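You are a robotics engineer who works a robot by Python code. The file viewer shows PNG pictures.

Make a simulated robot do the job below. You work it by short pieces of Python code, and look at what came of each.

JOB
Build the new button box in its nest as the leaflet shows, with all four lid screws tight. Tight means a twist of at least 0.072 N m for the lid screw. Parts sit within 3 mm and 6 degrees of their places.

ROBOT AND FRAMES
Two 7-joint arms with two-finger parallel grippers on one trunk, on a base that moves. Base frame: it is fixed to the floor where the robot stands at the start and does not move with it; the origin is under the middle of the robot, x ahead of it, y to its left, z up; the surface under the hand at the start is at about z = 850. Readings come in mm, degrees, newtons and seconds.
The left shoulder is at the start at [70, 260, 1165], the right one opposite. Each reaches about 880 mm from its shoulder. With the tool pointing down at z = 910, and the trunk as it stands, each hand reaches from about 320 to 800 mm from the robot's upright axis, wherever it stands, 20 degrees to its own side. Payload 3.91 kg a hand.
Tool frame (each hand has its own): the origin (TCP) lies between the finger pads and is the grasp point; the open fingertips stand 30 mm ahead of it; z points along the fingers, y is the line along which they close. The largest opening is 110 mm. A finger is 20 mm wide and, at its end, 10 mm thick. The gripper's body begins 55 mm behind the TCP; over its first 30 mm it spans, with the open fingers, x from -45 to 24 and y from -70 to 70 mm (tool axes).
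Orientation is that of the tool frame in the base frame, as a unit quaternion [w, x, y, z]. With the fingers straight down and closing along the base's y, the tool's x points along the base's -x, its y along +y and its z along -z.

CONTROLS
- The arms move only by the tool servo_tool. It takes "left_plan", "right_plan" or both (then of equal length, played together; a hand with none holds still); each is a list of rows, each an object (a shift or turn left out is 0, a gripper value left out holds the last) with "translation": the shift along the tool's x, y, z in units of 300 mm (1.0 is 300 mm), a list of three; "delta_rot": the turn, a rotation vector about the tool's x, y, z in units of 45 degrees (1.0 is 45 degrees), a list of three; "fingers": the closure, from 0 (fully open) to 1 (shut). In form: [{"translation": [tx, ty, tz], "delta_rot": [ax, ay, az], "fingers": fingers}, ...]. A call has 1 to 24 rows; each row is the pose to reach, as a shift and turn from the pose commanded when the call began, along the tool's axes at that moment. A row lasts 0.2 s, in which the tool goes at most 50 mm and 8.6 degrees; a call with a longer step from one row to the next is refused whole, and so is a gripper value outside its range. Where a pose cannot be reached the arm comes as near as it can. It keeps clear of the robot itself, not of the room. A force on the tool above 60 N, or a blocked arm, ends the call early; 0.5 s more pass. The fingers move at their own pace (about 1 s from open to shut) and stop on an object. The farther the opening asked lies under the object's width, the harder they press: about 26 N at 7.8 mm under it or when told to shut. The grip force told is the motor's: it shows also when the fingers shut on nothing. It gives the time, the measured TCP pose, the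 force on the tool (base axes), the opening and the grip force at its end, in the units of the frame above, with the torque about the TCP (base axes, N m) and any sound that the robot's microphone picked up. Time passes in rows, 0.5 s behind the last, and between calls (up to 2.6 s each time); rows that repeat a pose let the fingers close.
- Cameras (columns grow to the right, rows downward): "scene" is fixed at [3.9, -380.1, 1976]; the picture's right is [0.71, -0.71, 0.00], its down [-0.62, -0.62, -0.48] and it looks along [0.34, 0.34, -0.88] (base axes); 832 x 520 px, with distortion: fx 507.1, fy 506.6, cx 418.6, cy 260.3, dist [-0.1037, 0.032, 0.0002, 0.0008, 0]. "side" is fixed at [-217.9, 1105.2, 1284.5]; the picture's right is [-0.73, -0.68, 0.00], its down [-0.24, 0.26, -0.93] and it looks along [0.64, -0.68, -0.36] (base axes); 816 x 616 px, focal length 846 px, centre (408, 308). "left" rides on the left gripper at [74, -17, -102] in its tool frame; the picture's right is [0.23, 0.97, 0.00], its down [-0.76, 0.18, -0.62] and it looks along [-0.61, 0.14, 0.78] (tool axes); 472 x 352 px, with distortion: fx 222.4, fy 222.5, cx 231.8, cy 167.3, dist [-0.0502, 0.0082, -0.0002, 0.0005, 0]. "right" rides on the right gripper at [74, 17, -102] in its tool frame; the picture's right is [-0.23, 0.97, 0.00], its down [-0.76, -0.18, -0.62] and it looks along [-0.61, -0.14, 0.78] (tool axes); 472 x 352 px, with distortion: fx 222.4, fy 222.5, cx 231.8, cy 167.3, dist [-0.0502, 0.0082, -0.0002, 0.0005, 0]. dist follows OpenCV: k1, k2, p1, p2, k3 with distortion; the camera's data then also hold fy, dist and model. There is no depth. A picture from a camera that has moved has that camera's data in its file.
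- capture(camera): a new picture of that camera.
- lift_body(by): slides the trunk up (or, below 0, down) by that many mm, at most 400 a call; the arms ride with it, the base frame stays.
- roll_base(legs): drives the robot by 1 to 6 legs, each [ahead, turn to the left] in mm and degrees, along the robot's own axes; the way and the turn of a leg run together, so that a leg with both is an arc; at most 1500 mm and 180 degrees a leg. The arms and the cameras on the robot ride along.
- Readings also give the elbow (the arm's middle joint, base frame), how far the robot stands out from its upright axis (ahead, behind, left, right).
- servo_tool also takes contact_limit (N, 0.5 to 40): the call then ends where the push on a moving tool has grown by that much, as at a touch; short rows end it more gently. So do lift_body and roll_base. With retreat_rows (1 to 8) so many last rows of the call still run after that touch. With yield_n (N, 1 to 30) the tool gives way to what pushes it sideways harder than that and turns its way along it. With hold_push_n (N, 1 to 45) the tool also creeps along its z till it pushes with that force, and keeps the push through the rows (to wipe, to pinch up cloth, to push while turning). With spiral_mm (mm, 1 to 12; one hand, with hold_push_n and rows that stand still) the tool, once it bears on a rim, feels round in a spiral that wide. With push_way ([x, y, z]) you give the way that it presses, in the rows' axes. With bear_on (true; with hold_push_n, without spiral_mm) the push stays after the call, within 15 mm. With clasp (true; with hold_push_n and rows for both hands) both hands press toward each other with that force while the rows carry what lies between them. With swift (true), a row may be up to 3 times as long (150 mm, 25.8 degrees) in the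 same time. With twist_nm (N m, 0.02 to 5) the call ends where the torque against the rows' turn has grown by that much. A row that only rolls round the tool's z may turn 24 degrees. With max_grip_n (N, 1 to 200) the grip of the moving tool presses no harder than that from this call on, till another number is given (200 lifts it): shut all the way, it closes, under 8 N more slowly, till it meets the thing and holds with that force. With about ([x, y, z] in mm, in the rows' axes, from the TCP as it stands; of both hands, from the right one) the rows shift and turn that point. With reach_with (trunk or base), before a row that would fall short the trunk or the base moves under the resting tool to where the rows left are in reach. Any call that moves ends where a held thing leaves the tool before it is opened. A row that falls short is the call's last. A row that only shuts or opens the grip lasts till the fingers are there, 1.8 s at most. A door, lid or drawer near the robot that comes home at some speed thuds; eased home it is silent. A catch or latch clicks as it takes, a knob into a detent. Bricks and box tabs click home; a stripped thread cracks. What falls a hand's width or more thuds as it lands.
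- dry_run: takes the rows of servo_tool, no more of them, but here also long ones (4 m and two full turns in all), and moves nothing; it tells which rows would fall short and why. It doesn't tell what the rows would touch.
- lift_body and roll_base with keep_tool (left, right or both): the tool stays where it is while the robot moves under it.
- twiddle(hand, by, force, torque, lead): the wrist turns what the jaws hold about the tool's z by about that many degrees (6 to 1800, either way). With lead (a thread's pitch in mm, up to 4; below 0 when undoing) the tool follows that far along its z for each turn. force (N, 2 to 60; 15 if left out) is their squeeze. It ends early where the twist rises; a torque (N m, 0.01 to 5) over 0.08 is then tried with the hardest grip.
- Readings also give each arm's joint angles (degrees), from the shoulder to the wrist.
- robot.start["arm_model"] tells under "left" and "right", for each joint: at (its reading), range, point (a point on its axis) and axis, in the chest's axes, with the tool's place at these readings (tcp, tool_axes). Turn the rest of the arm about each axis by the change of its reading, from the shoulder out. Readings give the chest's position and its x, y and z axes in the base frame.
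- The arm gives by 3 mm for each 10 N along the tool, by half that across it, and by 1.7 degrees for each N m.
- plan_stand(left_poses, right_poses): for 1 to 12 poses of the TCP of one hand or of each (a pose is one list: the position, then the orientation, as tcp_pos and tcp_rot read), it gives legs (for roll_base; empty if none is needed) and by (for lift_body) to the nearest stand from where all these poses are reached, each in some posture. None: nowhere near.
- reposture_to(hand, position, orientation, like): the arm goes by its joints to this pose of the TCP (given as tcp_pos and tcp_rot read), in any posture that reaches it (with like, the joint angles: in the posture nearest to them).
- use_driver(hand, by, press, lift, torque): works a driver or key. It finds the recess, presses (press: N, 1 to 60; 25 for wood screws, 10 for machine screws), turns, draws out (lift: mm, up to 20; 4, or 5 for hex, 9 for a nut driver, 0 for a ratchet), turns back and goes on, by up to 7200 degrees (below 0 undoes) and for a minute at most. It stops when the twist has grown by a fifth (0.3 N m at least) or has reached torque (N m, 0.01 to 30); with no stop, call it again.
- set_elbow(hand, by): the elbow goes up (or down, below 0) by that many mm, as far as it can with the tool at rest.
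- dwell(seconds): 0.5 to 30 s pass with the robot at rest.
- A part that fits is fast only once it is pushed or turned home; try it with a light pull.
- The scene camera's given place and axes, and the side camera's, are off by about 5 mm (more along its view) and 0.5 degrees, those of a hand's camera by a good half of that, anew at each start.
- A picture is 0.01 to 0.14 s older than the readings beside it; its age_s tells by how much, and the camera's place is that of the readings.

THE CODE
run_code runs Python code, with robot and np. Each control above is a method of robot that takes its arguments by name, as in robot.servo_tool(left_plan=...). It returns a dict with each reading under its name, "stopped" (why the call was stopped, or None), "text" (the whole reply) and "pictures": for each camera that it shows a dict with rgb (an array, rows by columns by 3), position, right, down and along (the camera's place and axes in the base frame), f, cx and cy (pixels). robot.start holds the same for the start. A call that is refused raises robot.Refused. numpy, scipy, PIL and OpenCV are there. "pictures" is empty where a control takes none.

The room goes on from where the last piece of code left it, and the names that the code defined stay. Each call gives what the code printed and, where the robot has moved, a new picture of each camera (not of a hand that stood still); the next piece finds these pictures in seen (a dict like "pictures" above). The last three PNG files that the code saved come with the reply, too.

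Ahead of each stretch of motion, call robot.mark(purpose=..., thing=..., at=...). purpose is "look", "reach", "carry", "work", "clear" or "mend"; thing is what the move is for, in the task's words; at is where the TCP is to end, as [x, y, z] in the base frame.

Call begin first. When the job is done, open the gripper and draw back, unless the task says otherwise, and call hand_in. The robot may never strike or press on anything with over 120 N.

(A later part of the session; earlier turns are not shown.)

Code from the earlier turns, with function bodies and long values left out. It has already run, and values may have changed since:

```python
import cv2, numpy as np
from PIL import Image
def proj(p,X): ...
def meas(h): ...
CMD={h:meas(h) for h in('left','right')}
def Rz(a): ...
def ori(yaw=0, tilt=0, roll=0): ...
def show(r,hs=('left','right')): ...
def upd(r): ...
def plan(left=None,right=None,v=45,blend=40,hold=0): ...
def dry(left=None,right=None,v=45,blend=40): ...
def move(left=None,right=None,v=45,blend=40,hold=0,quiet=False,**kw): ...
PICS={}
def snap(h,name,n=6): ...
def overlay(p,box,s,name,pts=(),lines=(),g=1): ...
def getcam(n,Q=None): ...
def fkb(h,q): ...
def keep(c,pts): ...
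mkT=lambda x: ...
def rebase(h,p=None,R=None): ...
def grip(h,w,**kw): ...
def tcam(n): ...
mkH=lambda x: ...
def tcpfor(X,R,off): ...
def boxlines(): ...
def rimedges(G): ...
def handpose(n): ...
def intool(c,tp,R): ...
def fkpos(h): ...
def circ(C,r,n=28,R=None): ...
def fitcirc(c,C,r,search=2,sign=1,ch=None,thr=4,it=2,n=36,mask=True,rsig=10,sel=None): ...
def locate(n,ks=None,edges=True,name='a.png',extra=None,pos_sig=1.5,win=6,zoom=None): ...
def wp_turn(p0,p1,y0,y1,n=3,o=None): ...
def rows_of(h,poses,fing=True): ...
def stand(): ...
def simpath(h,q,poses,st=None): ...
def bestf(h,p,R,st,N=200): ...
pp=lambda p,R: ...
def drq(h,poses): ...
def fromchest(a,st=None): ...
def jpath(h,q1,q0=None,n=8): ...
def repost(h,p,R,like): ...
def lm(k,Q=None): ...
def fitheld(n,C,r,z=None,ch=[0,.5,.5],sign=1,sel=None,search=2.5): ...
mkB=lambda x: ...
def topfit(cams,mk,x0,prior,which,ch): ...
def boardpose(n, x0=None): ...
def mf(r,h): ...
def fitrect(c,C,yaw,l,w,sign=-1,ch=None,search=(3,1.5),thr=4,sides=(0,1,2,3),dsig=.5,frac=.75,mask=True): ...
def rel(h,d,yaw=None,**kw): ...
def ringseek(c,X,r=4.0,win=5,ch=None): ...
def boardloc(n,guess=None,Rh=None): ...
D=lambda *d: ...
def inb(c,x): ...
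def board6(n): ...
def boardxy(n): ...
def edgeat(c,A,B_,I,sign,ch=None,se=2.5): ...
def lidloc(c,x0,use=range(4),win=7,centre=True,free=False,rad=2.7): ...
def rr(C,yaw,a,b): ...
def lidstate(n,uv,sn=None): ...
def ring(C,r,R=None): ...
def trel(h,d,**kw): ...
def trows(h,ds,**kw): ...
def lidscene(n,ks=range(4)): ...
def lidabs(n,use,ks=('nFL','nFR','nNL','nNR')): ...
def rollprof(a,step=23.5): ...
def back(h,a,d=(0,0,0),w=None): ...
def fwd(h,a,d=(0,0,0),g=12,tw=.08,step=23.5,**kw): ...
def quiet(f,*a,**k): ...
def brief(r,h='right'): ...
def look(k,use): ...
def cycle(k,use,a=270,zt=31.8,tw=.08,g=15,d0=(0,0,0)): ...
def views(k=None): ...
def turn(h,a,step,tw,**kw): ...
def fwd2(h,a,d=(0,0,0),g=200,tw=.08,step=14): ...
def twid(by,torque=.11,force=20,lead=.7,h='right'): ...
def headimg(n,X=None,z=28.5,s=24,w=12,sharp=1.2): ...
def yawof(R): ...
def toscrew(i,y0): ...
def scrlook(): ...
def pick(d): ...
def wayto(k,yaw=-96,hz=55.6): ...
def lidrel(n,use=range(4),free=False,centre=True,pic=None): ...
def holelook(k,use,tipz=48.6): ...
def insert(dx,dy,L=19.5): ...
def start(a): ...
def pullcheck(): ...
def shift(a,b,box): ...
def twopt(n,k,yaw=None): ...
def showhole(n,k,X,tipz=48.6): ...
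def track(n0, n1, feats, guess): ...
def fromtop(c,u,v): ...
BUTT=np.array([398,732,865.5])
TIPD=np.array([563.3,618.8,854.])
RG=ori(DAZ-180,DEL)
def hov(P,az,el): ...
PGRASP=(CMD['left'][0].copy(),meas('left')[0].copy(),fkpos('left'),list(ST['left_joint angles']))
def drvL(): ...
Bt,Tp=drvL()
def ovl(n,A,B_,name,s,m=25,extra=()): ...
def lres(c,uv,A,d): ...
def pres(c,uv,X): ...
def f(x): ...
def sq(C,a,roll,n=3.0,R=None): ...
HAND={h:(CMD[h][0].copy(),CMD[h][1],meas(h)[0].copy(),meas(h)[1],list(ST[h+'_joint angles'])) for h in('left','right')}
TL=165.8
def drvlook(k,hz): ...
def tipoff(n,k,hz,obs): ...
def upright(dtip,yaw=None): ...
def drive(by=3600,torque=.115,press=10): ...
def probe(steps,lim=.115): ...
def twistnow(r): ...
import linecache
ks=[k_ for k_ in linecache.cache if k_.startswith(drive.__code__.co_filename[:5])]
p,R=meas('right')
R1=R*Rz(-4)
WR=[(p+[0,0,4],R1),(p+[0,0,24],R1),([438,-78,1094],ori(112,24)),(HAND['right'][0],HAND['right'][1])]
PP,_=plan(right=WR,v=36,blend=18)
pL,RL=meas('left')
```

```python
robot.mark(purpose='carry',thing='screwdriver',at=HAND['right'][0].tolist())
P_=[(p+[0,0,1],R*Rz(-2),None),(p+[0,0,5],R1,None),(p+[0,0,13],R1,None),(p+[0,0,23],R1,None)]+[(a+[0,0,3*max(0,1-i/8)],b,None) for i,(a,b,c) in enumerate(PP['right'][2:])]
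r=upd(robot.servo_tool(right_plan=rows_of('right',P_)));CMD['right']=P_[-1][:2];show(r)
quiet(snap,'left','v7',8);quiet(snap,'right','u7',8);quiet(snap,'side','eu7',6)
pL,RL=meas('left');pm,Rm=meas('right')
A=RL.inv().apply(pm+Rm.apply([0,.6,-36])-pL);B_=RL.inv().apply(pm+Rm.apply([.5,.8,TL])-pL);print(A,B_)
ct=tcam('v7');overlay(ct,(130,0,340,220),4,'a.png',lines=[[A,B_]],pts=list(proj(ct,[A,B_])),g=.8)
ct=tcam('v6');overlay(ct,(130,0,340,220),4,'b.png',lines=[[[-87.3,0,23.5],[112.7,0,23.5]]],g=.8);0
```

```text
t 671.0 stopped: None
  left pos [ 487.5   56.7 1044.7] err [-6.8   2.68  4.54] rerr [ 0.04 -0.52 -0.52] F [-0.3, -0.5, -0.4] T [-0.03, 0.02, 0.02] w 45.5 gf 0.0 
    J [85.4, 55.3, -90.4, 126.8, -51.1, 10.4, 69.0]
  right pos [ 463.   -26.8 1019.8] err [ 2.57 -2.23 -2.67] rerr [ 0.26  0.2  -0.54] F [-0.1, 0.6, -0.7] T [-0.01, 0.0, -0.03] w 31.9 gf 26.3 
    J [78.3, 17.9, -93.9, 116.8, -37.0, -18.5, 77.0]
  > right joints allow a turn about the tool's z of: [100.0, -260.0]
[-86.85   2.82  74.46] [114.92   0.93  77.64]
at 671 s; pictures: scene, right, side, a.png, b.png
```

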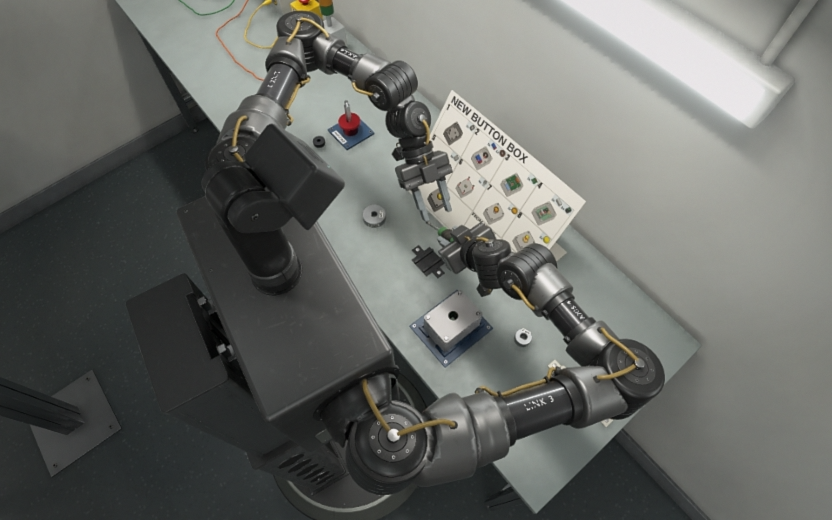

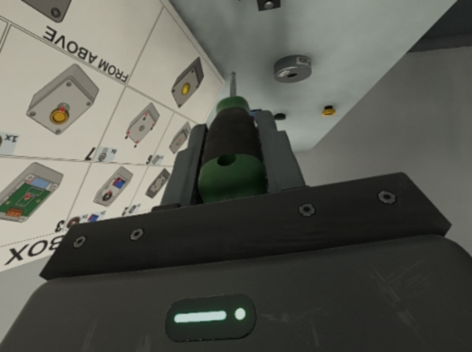

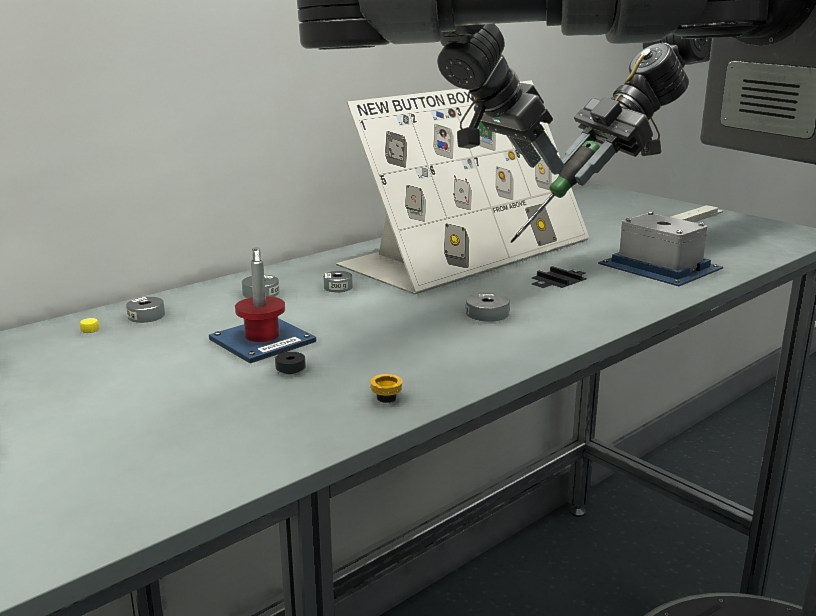

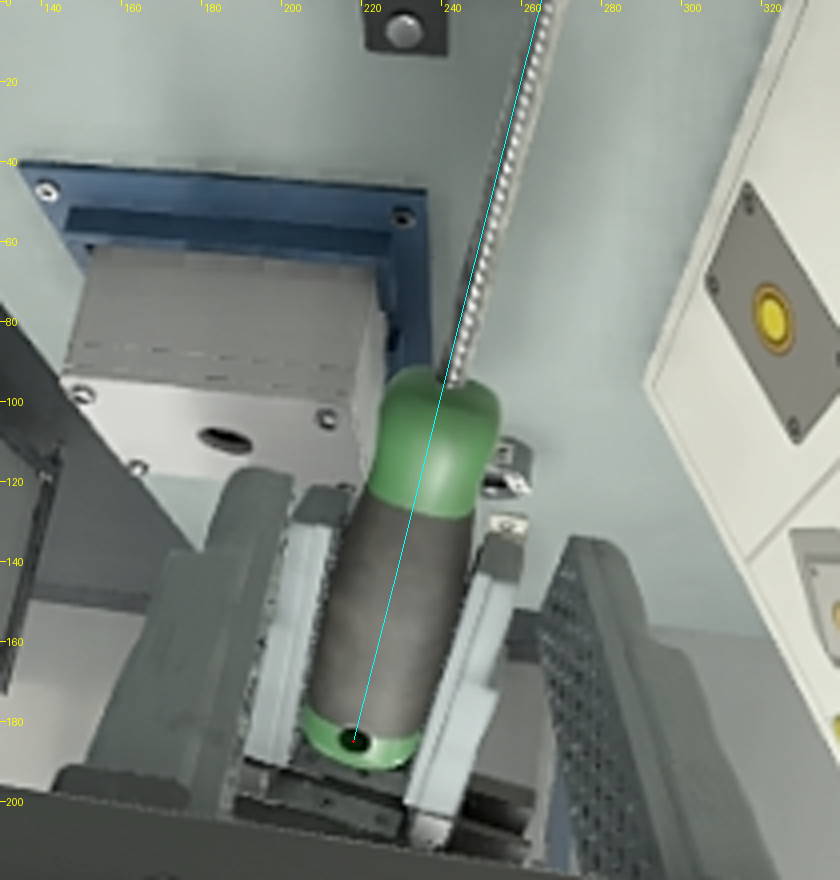

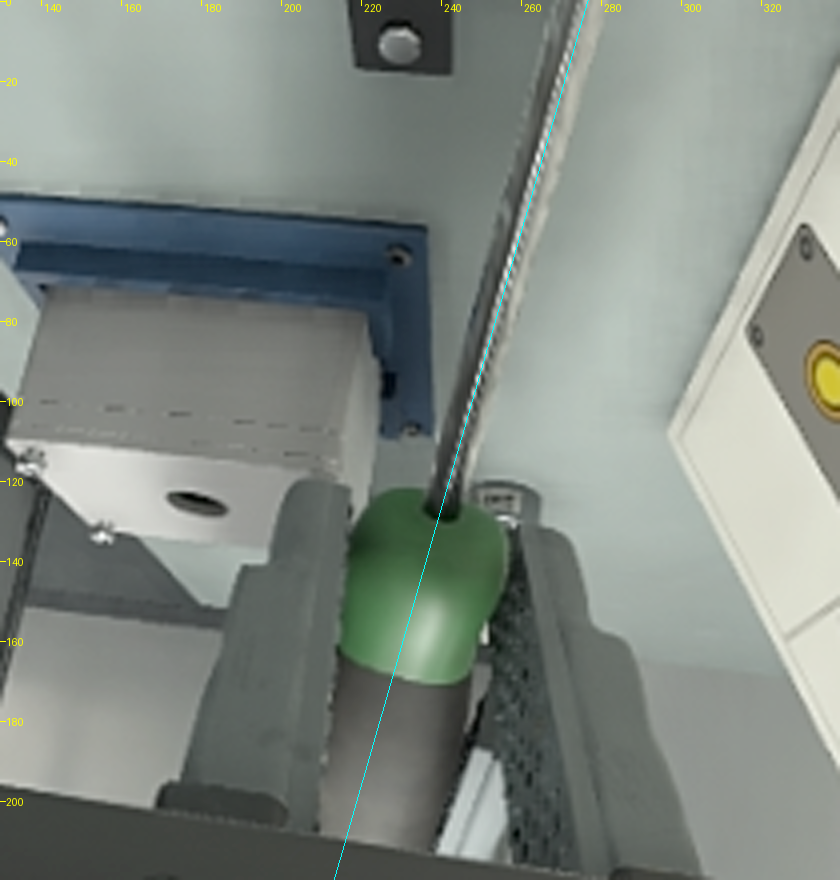

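```python
pl0,Rl0=HAND['left'][2:4];pr0,Rr0=HAND['right'][2:4]
print(Rl0.inv().apply(pr0+Rr0.apply([0,.6,-36])-pl0),Rl0.inv().apply(pr0+Rr0.apply([.5,.8,TL])-pl0))
rebase('left')
robot.mark(purpose='reach',thing='screwdriver',at=(pL+RL.apply([0,2.4,52])).tolist())
r=quiet(trows,'left',[(0,.8,8,0,46),(0,2.2,24,0,45),(0,2.4,40,0,43),(0,2.4,49,0,41),(0,2.4,52,0,40)]);show(r)
quiet(snap,'left','v8',8)
pL,RL=meas('left');pm,Rm=meas('right')
A=RL.inv().apply(pm+Rm.apply([0,.6,-36])-pL);B_=RL.inv().apply(pm+Rm.apply([.5,.8,TL])-pL);print(A,B_)
a=overlay(tcam('v8'),(170,60,300,220),4,None,lines=[[[-87.3,0,23.5],[112.7,0,23.5]]],g=.8);b=overlay(tcam('v6'),(170,60,300,220),4,None,lines=[[[-87.3,0,23.5],[112.7,0,23.5]]],g=.8)
Image.fromarray(np.hstack([a,b])).save('a.png')
```

```text
[-87.39   0.77  19.29] [114.38  -1.21  22.45]
t 672.7 stopped: None
  left pos [ 478.5   25.7 1005. ] err [-1.02  1.43  0.23] rerr [0. 0. 0.] F [0.7, 1.0, 0.1] T [-0.02, -0.01, -0.03] w 39.5 gf 0.1 
    J [79.8, 49.7, -91.7, 124.7, -48.5, 3.6, 67.9]
  right pos [ 462.6  -28.1 1021.4] err [ 2.17 -3.53 -1.07] rerr [ 0.26  0.2  -0.54] F [0.3, 0.0, -1.8] T [-0.05, 0.02, -0.02] w 31.9 gf 26.0 
    J [78.3, 17.9, -93.9, 117.0, -37.1, -18.6, 77.1]
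  > left joints allow a turn about the tool's z of: [240.0, -100.0]
[-89.56   1.88  22.94] [112.21  -0.01  26.13]
at 673 s; pictures: scene, left, side, a.png
```

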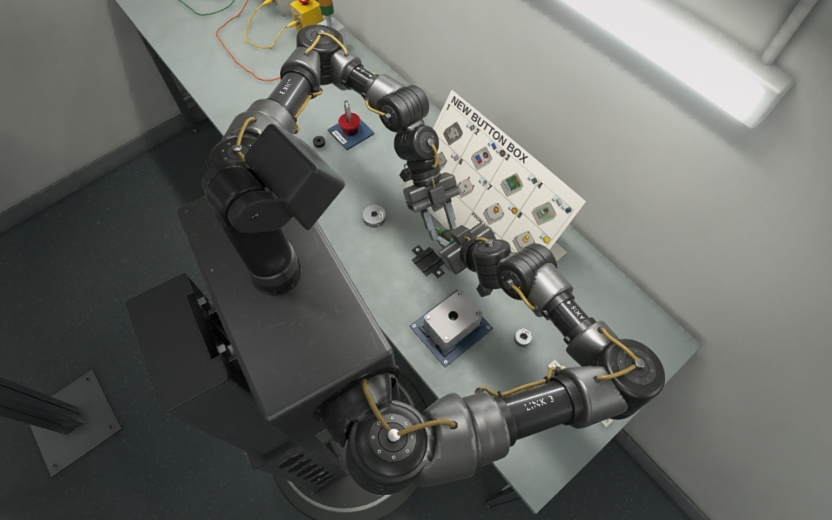

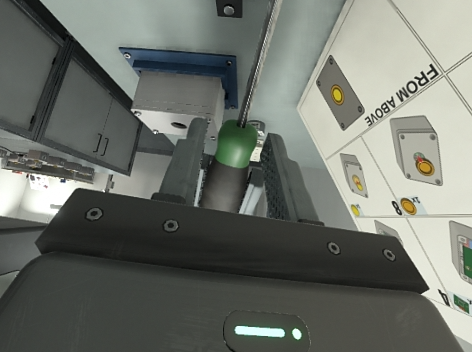

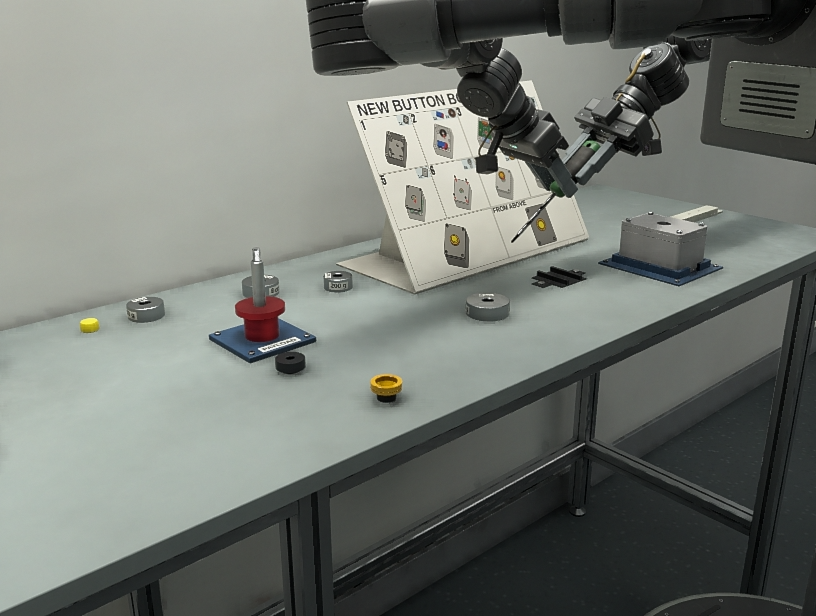

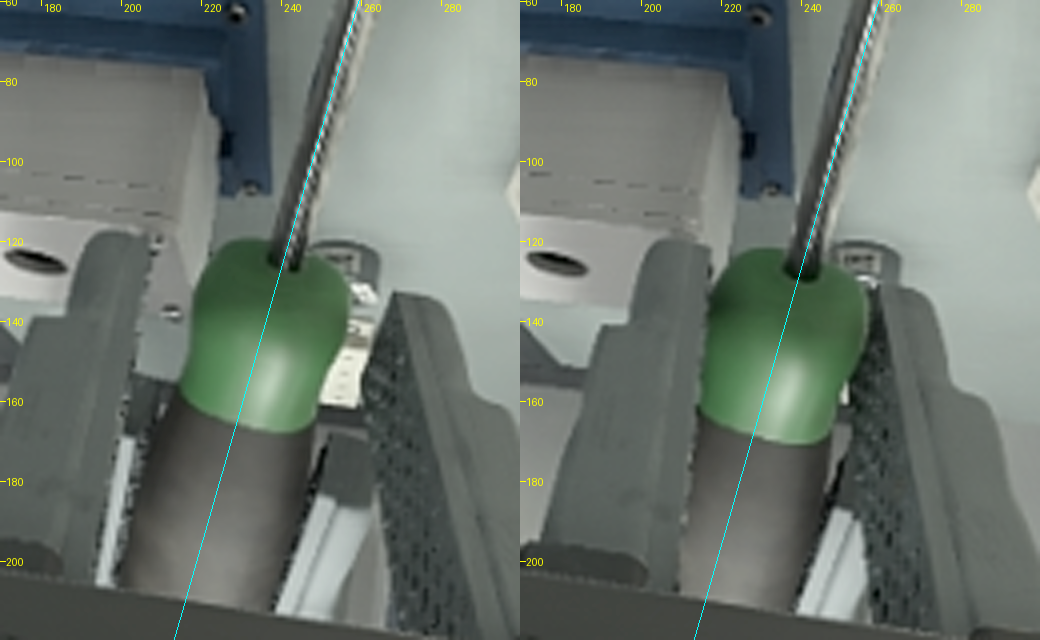

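```python
r=quiet(trows,'left',[(0,.2,3,0,34),(0,.2,3,0,0)],max_grip_n=200);show(r)
quiet(snap,'left','v9',8)
a=overlay(tcam('v9'),(170,60,300,220),4,None,lines=[[[-87.3,0,23.5],[112.7,0,23.5]]],g=.8)
Image.fromarray(np.hstack([a,b])).save('a.png')
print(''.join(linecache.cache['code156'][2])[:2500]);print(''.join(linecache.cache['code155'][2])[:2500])
```

```text
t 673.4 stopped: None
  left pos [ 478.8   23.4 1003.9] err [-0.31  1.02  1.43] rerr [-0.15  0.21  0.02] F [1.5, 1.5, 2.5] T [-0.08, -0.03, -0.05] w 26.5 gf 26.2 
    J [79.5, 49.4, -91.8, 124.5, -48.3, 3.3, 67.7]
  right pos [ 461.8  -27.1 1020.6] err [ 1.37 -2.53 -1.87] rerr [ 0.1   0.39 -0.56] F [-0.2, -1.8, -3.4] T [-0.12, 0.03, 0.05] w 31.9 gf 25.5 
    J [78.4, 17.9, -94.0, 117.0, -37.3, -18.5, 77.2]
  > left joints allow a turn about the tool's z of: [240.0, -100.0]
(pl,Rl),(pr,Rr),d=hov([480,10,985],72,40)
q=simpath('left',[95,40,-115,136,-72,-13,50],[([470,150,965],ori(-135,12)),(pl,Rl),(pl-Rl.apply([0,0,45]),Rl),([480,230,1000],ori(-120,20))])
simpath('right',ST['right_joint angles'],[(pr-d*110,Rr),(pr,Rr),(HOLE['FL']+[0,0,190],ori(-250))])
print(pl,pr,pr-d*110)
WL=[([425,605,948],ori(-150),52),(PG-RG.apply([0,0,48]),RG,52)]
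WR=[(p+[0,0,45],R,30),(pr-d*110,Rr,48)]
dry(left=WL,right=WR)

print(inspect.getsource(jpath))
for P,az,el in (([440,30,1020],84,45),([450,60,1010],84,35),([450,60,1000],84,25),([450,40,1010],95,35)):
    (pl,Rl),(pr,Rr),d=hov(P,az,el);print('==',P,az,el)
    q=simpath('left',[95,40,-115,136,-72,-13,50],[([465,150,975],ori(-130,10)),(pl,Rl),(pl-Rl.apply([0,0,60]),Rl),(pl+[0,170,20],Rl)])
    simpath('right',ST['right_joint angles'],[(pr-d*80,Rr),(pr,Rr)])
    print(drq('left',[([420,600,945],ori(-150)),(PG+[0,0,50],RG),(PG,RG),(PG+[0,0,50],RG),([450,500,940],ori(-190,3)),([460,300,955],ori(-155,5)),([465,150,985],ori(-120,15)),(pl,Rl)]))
at 673 s; pictures: scene, left, side, a.png
```

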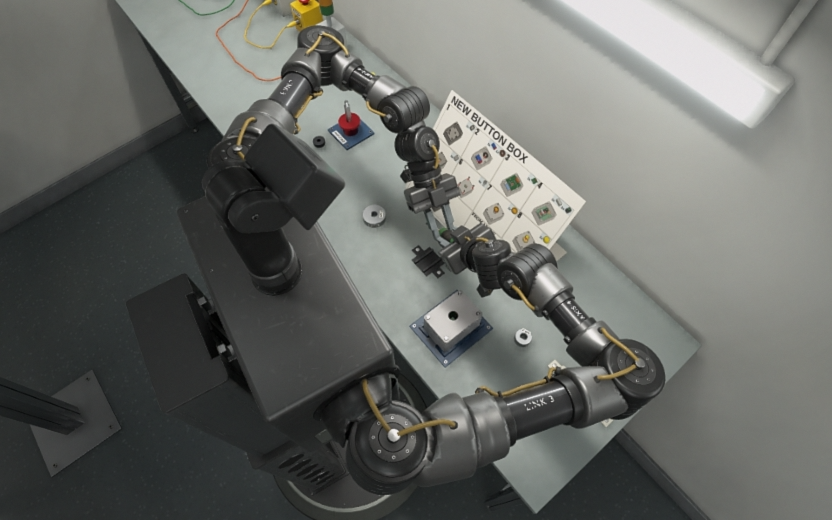

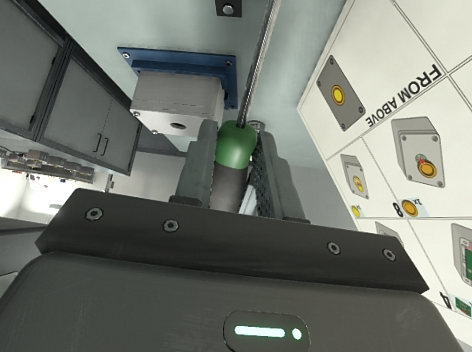

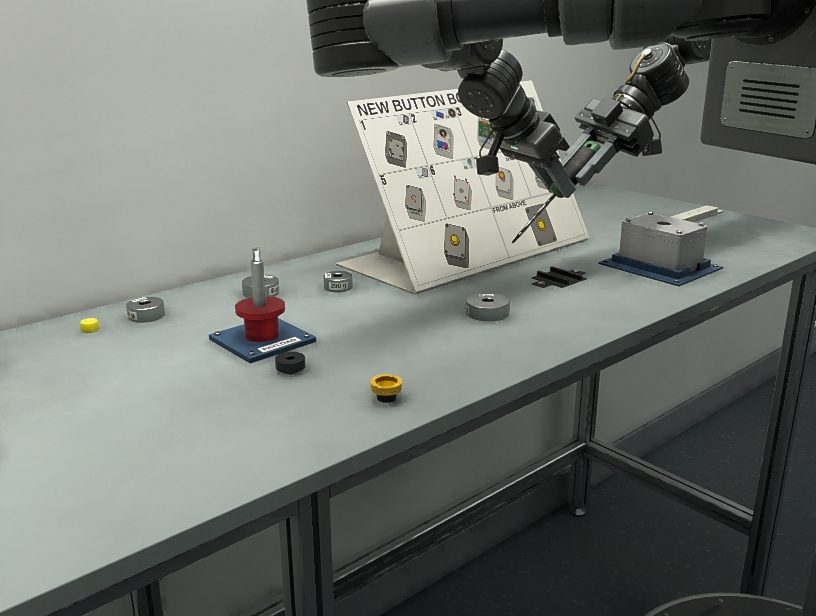

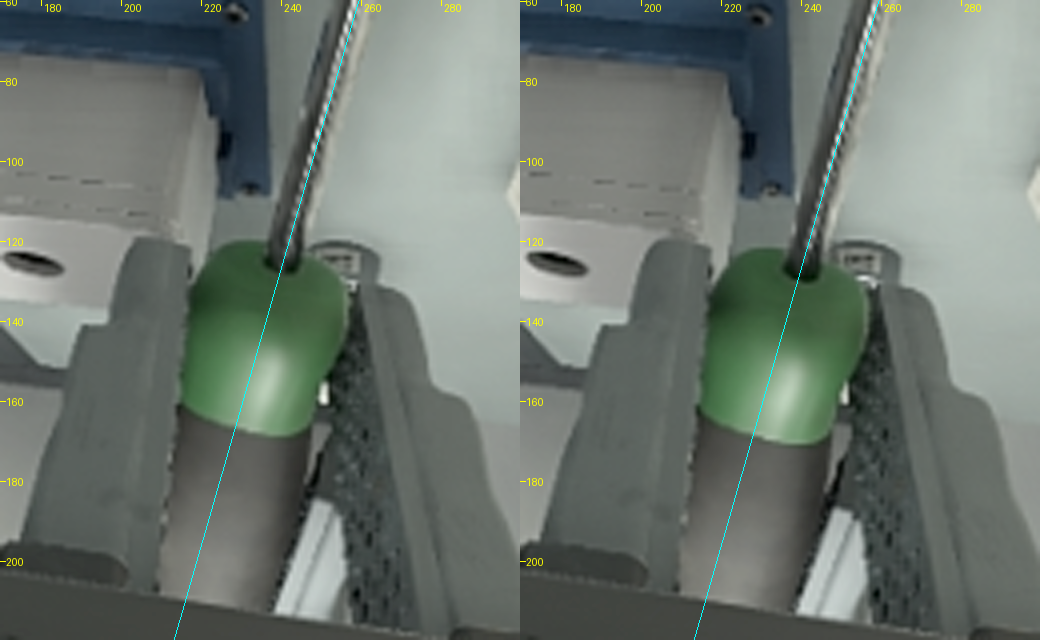

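```python
pr_,Rr_=CMD['right']
PARK=(np.array([385,-295,1005.]),ori(97,50)*Rz(-11.5))
robot.mark(purpose='clear',thing='screwdriver',at=(pr_-Rr_.apply([0,0,105])).tolist())
r=quiet(trows,'right',[(0,0,0,0,48),(0,0,-14,0,48),(0,0,-44,0,48),(0,0,-80,0,48),(0,0,-105,0,48)]);show(r)
quiet(snap,'left','v10',8);print(shift('v9','v10',(222,125,250,175)))
rebase('left');rebase('right')
PPL=PGRASP[1].copy()
WL=[([468,150,985],ori(-130,18)),([450,300,960],ori(-158,6)),([425,500,950],ori(-192,3)),([448,630,946],ori(-208,3.3)),(PPL+[0,0,50],RG),(PPL+[0,0,25],RG)]
WR=[([412,-215,1065],ori(88,50)*Rz(-11.5)),PARK]
dry(left=WL,right=WR,v=40,blend=25)
PP,_=plan(left=WL,right=WR,v=40,blend=25)
for (p_,R_,o_),(q_,S_,_) in zip(PP['left'],PP['right']): print(p_.round(),'tip',(p_+R_.apply([113,0,23])).round(),'butt',(p_+R_.apply([-87,0,23])).round(),q_.round())
```

```text
t 675.3 stopped: None
  left pos [ 477.8   22.8 1002.3] err [-1.31  0.42 -0.17] rerr [ 0.02  0.15 -0.05] F [-0.2, 0.0, 0.1] T [-0.01, 0.01, 0.04] w 26.5 gf 26.2 
    J [79.4, 49.2, -91.8, 124.3, -48.3, 3.2, 67.7]
  right pos [ 435.4 -100.  1088.6] err [-0.51  0.24 -2.4 ] rerr [ 0.32 -0.03 -0.63] F [0.3, 0.1, -0.6] T [0.02, -0.02, 0.01] w 47.2 gf 0.1 
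    J [86.1, 30.5, -89.2, 129.4, -41.9, -12.1, 84.7]
  > right joints allow a turn about the tool's z of: [80.0, -250.0]
[0.02 0.04]
21 rows: every row is in reach
[ 477.   34. 1001.] tip [504. 104. 913.] butt [ 448.  -43. 1036.] [ 435. -104. 1088.]
[475.  57. 998.] tip [510. 130. 915.] butt [ 440.  -20. 1027.] [ 433. -113. 1086.]
[473.  86. 994.] tip [517. 161. 919.] butt [ 430.   10. 1016.] [ 430. -124. 1084.]
[471. 114. 990.] tip [524. 191. 923.] butt [ 421.   41. 1004.] [ 428. -135. 1081.]
[468. 143. 986.] tip [531. 220. 927.] butt [412.  73. 993.] [ 426. -146. 1079.]
[465. 175. 981.] tip [537. 248. 928.] butt [402. 111. 983.] [ 424. -157. 1077.]
[461. 209. 975.] tip [543. 275. 927.] butt [391. 153. 973.] [ 421. -169. 1075.]
[457. 243. 970.] tip [547. 300. 926.] butt [381. 194. 963.] [ 419. -180. 1072.]
[453. 277. 964.] tip [550. 325. 926.] butt [373. 237. 953.] [ 417. -191. 1070.]
[448. 312. 960.] tip [552. 350. 925.] butt [365. 282. 946.] [ 415. -201. 1067.]
[444. 352. 957.] tip [551. 377. 924.] butt [357. 331. 942.] [ 412. -212. 1063.]
[439. 391. 955.] tip [549. 403. 923.] butt [351. 381. 940.] [ 409. -222. 1059.]
[434. 430. 953.] tip [545. 430. 923.] butt [345. 431. 937.] [ 407. -231. 1053.]
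[429. 470. 952.] tip [539. 456. 922.] butt [341. 480. 934.] [ 404. -240. 1046.]
[427. 509. 950.] tip [536. 484. 921.] butt [342. 529. 931.] [ 401. -249. 1040.]
[434. 548. 949.] tip [540. 514. 919.] butt [350. 576. 930.] [ 398. -258. 1033.]
[441. 588. 947.] tip [543. 544. 918.] butt [359. 622. 929.] [ 395. -267. 1026.]
[448. 626. 945.] tip [547. 575. 916.] butt [370. 667. 927.] [ 392. -275. 1020.]
[460. 664. 939.] tip [555. 605. 909.] butt [385. 710. 921.] [ 389. -284. 1013.]
[467. 684. 925.] tip [559. 622. 895.] butt [395. 734. 907.] [ 386. -291. 1008.]
[468. 685. 909.] tip [559. 622. 880.] butt [395. 735. 891.] [ 385. -295. 1005.]
at 675 s; pictures: scene, right, side
```

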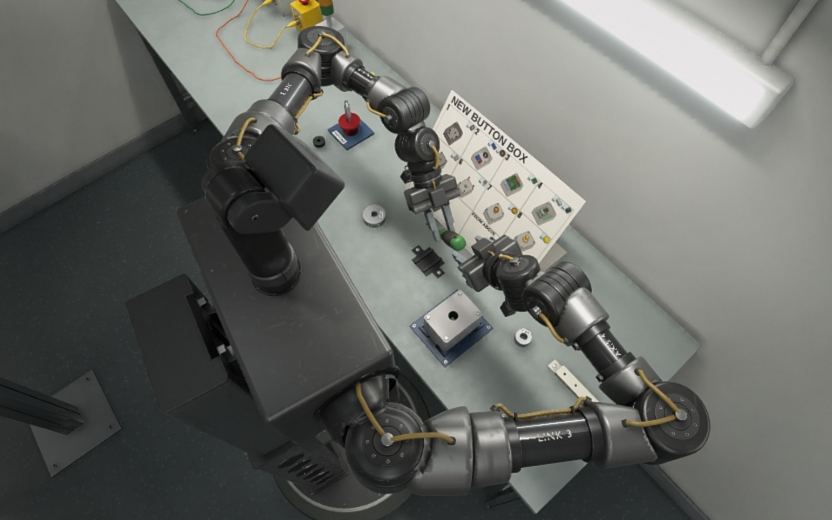

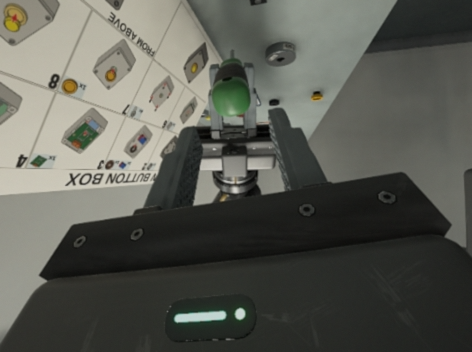

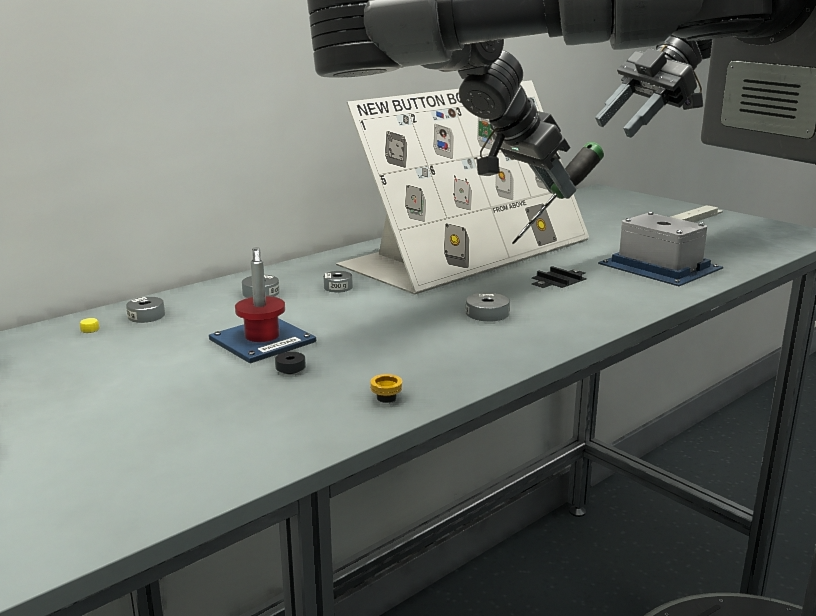

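```python
robot.mark(purpose='carry',thing='screwdriver',at=PPL.tolist())
r=move(left=WL,right=WR,v=37,blend=25)
quiet(snap,'left','v11',8);quiet(snap,'side','ev11',6);print(shift('v10','v11',(222,125,250,175)))
Bt,Tp=drvL();print(Bt,Tp,BUTT,TIPD)
a=overlay(getcam('ev11'),(110,340,290,500),4,None,lines=[[Bt,Tp]],g=.8);b=overlay(getcam('ev2'),(110,340,290,500),4,None,g=.8)
Image.fromarray(np.hstack([a,b])).save('a.png')
```

```text
t 681.0 stopped: None
  left pos [469.3 684.2 908.5] err [ 1.8 -0.5 -0.6] rerr [-0.16 -0.36  0.43] F [0.1, -0.4, -0.8] T [-0.02, 0.02, -0.02] w 26.5 gf 26.2 
    J [70.5, 91.7, -99.3, 67.5, -65.4, 9.2, -131.8]
  right pos [ 387.3 -297.6 1006. ] err [ 2.3 -2.6  1. ] rerr [-0.32  0.11 -0.05] F [0.2, 0.1, 0.0] T [-0.04, 0.0, 0.01] w 47.2 gf 0.2 
    J [81.3, 54.8, -97.3, 114.2, -47.1, 28.8, 31.4]
  > left joints allow a turn about the tool's z of: [40.0, -300.0]
  > right joints allow a turn about the tool's z of: [140.0, -210.0]
Traceback (most recent call last):
  File "code199", line 3, in <module>
    quiet(snap,'left','v11',8);quiet(snap,'side','ev11',6);print(shift('v10','v11',(222,125,250,175)))
                                                                 ~~~~~^^^^^^^^^^^^^^^^^^^^^^^^^^^^^^^
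  File "code143", line 4, in shift
    w=np.eye(2,3,dtype=np.float32);cc,w=cv2.findTransformECC(A,B_,w,cv2.MOTION_TRANSLATION,(3,100,1e-5),None,1);return w[:,2].round(2)
                                        ~~~~~~~~~~~~~~~~~~~~^^^^^^^^^^^^^^^^^^^^^^^^^^^^^^^^^^^^^^^^^^^^^^^^^^^
cv2.error: OpenCV(4.12.0) /io/opencv/modules/video/src/ecc.cpp:589: error: (-7:Iterations do not converge) The algorithm stopped before its convergence. The correlation is going to be minimized. Images may be uncorrelated or non-overlapped in function 'findTransformECC'
at 681 s; pictures: scene, right, left, side
```

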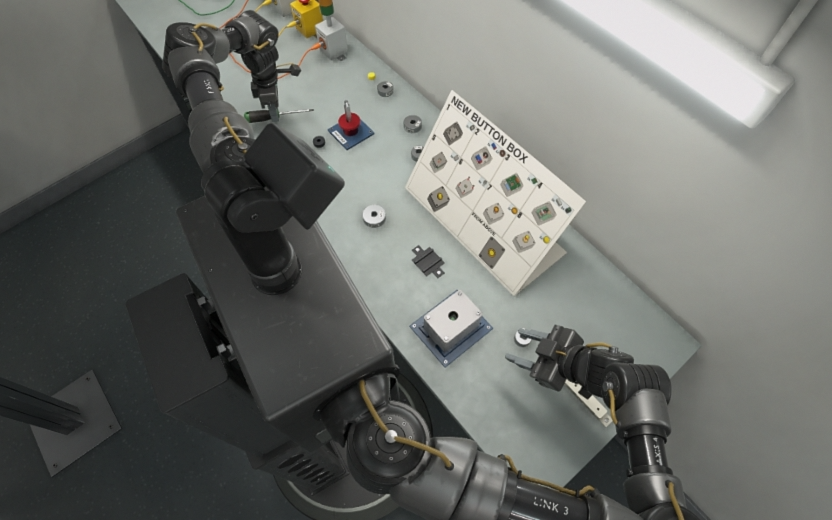

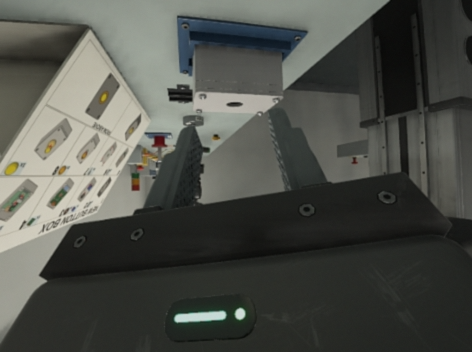

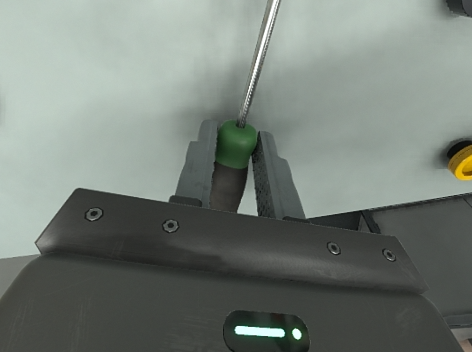

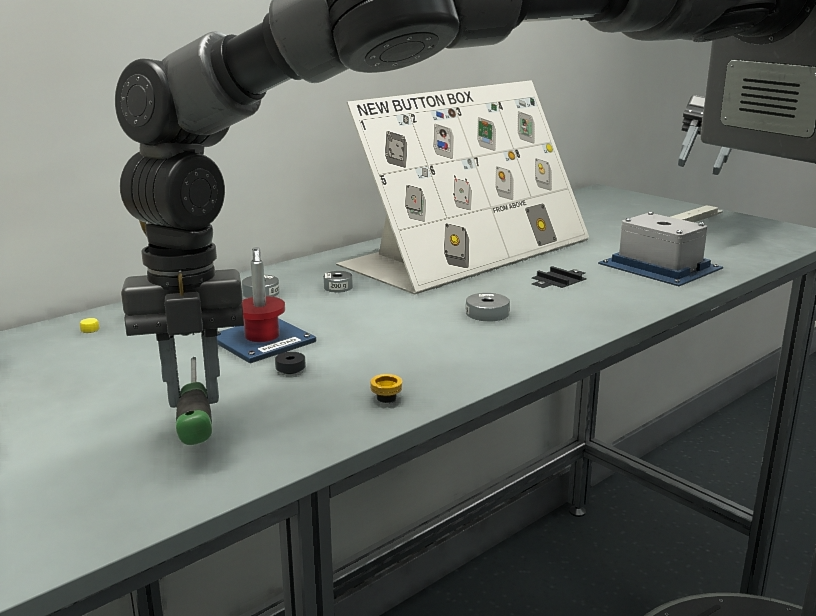

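```python
pc=CMD['left'][0]
r=move(left=[(pc+[-1,0,-26],RG)],v=8,contact_limit=3)
quiet(snap,'left','v12',6);quiet(snap,'side','ev12',6)
Bt,Tp=drvL();print(Bt,Tp,BUTT,TIPD)
a=overlay(getcam('ev12'),(130,350,260,490),4,None,g=.8);b=overlay(getcam('ev2'),(130,350,260,490),4,None,g=.8)
Image.fromarray(np.hstack([a,b])).save('a.png')
```

```text
t 683.0 stopped: stopped in row 5 (left hand): the force on the tool changed by as much as was asked; the commanded pose now lies on the row's line, as far along as the tool got
  left pos [468.3 684.  885.1] err [ 1.8 -0.7  2. ] rerr [-0.23 -0.22  0.44] F [0.8, 0.6, 0.2] T [0.02, 0.0, 0.0] w 26.5 gf 25.9 
    J [67.1, 90.1, -102.0, 66.7, -59.7, 11.2, -129.9]
  > left joints allow a turn about the tool's z of: [40.0, -300.0]
  > stopped in row 5 (left hand): the force on the tool changed by as much as was asked; the commanded pose now lies on the row's line, as far along as the tool got
[394.97 733.37 866.16] [560.61 621.77 855.78] [398.  732.  865.5] [563.3 618.8 854. ]
at 683 s; pictures: scene, left, side, a.png
```

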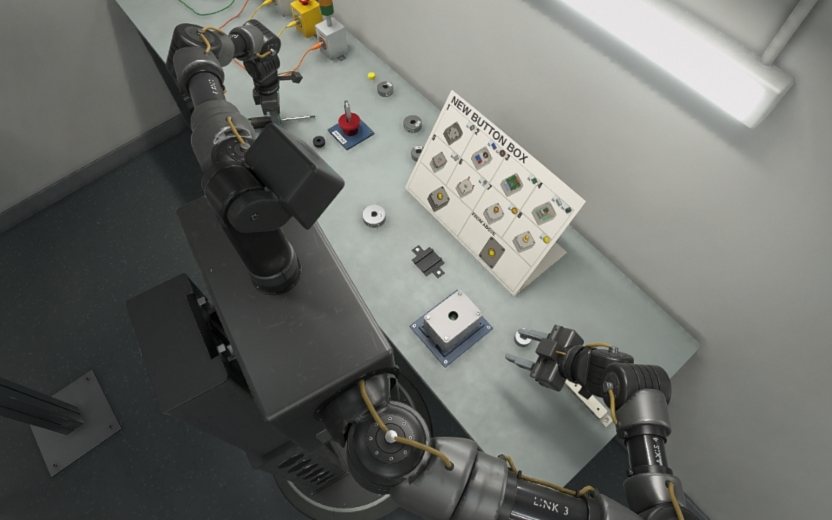

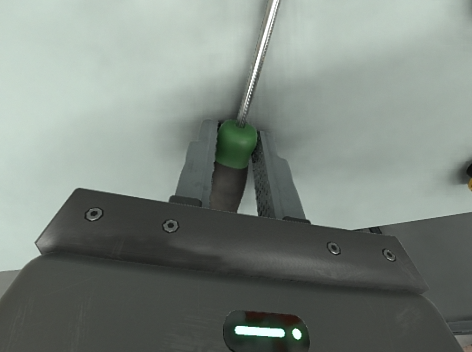

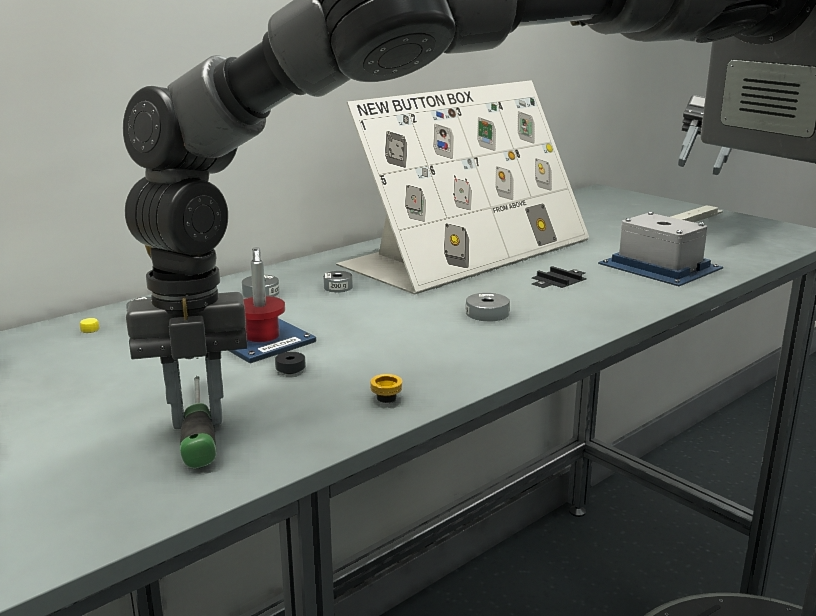

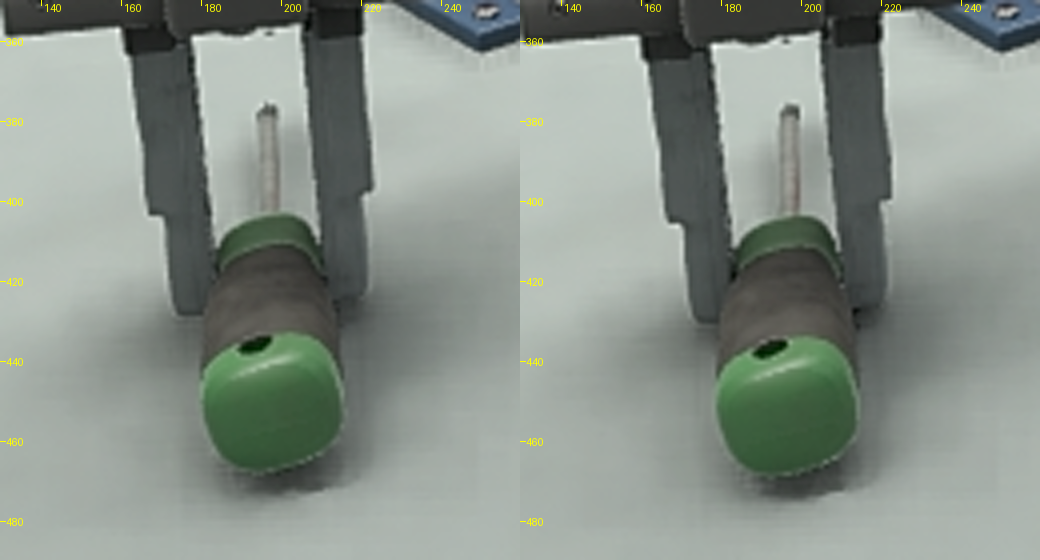

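```python
print([k_ for k_ in PICS][:200])
quiet(snap,'side','eL',16);quiet(snap,'scene','sL',16)
a=overlay(getcam('u7'),(0,40,220,180),5,None,g=.8);Image.fromarray(a[::-1,::-1]).save('a.png')
a=overlay(getcam('k56'),(0,80,150,260),5,None,g=.8);b=overlay(getcam('k58'),(0,60,150,240),5,None,g=.8);Image.fromarray(np.hstack([np.rot90(a,-1),np.rot90(b,-1)])).save('b.png')
a=overlay(getcam('eL'),(480,135,580,255),6,None);b=overlay(getcam('eL'),(360,360,415,420),12,None);c=overlay(getcam('eL'),(70,305,110,345),18,None);Image.fromarray(np.hstack([a,b,c])).save('c.png')
```

```text
['b1', 'l1', 'sc1', 'sd1', 'R0', 'L0', 'b2', 'l2', 'sd2', 'sc2', 'g1', 'g2', 'g3', 'sd3', 'g4', 'g5', 'g6', 'g7', 'g8', 'g9', 'sc3', 'scB', 'bd0', 'sc4', 'c0', 'c1', 'sd4', 'c2', 'c3', 'c4', 'c5', 'c6', 'c7', 'bd1', 'ld0', 'bd2', 'bd3', 'bd4', 'bd5', 'bd6', 'bd7', 'bd8', 'bd9', 'bd10', 'w0', 'w1', 'w2', 'w3', 'w4', 'w5', 's0', 's1', 's2', 's3', 's4', 's5', 'm0', 'm1', 'm2', 'm3', 'm4', 'm5', 'm6', 'm7', 'ld1', 'k0', 'd0', 'sd0', 'ed0', 'd1', 'ed1', 'd2', 'ed2', 'd3', 'ed3', 'd4', 'ed4', 'd5', 'sd5', 'ed5', 'k1', 'estart', 'sstart', 'e_b', 'd6', 'o0', 'sd6', 'ed6', 'k2', 'k3', 'ek3', 'k4', 'ek4', 'k5', 'ek5', 'k6', 'ek6', 'k7', 'k8', 'ek8', 'sk8', 'k9', 'ek9', 'sk9', 'k10', 'ek10', 'k11', 'ek11', 'k12', 'ek12', 'k13', 'k14', 'ek14', 'k15', 'ek15', 'k16', 'ek16', 'k21', 'k22', 'k23', 'k24', 'k25', 'k26', 'ek26', 'k27', 'ek27', 'k28', 'ek28', 'k29', 'ek29', 'k30', 'ek30', 'k31', 'k32', 'ek32', 'k33', 'k34', 'sk34', 'k35', 'ek35', 'k36', 'ek36', 'k37', 'ek37', 'k38', 'ek38', 'k39', 'k40', 'sk40', 'ek40', 'k41', 'k42', 'ek42', 'k43', 'ek43', 'k44', 'ek44', 'k45', 'ek45', 'kp', 'ekp', 'k46', 'sk46', 'k47', 'k48', 'ek48', 'k49', 'ek49', 'k50', 'ek50', 'kq', 'eD', 'v0', 'ev0', 'sv0', 'v1', 'v2', 'ev2', 'v3',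 'v4', 'u0', 'eu0', 'su0', 'u1', 'eu1', 'su1', 'v5', 'u2', 'v6', 'u3', 'su3', 'k51', 'ek51', 'lk51', 'k52', 'ek52', 'lk52', 'k53', 'ek53', 'lk53']
at 683 s; pictures: a.png, b.png, c.png
```

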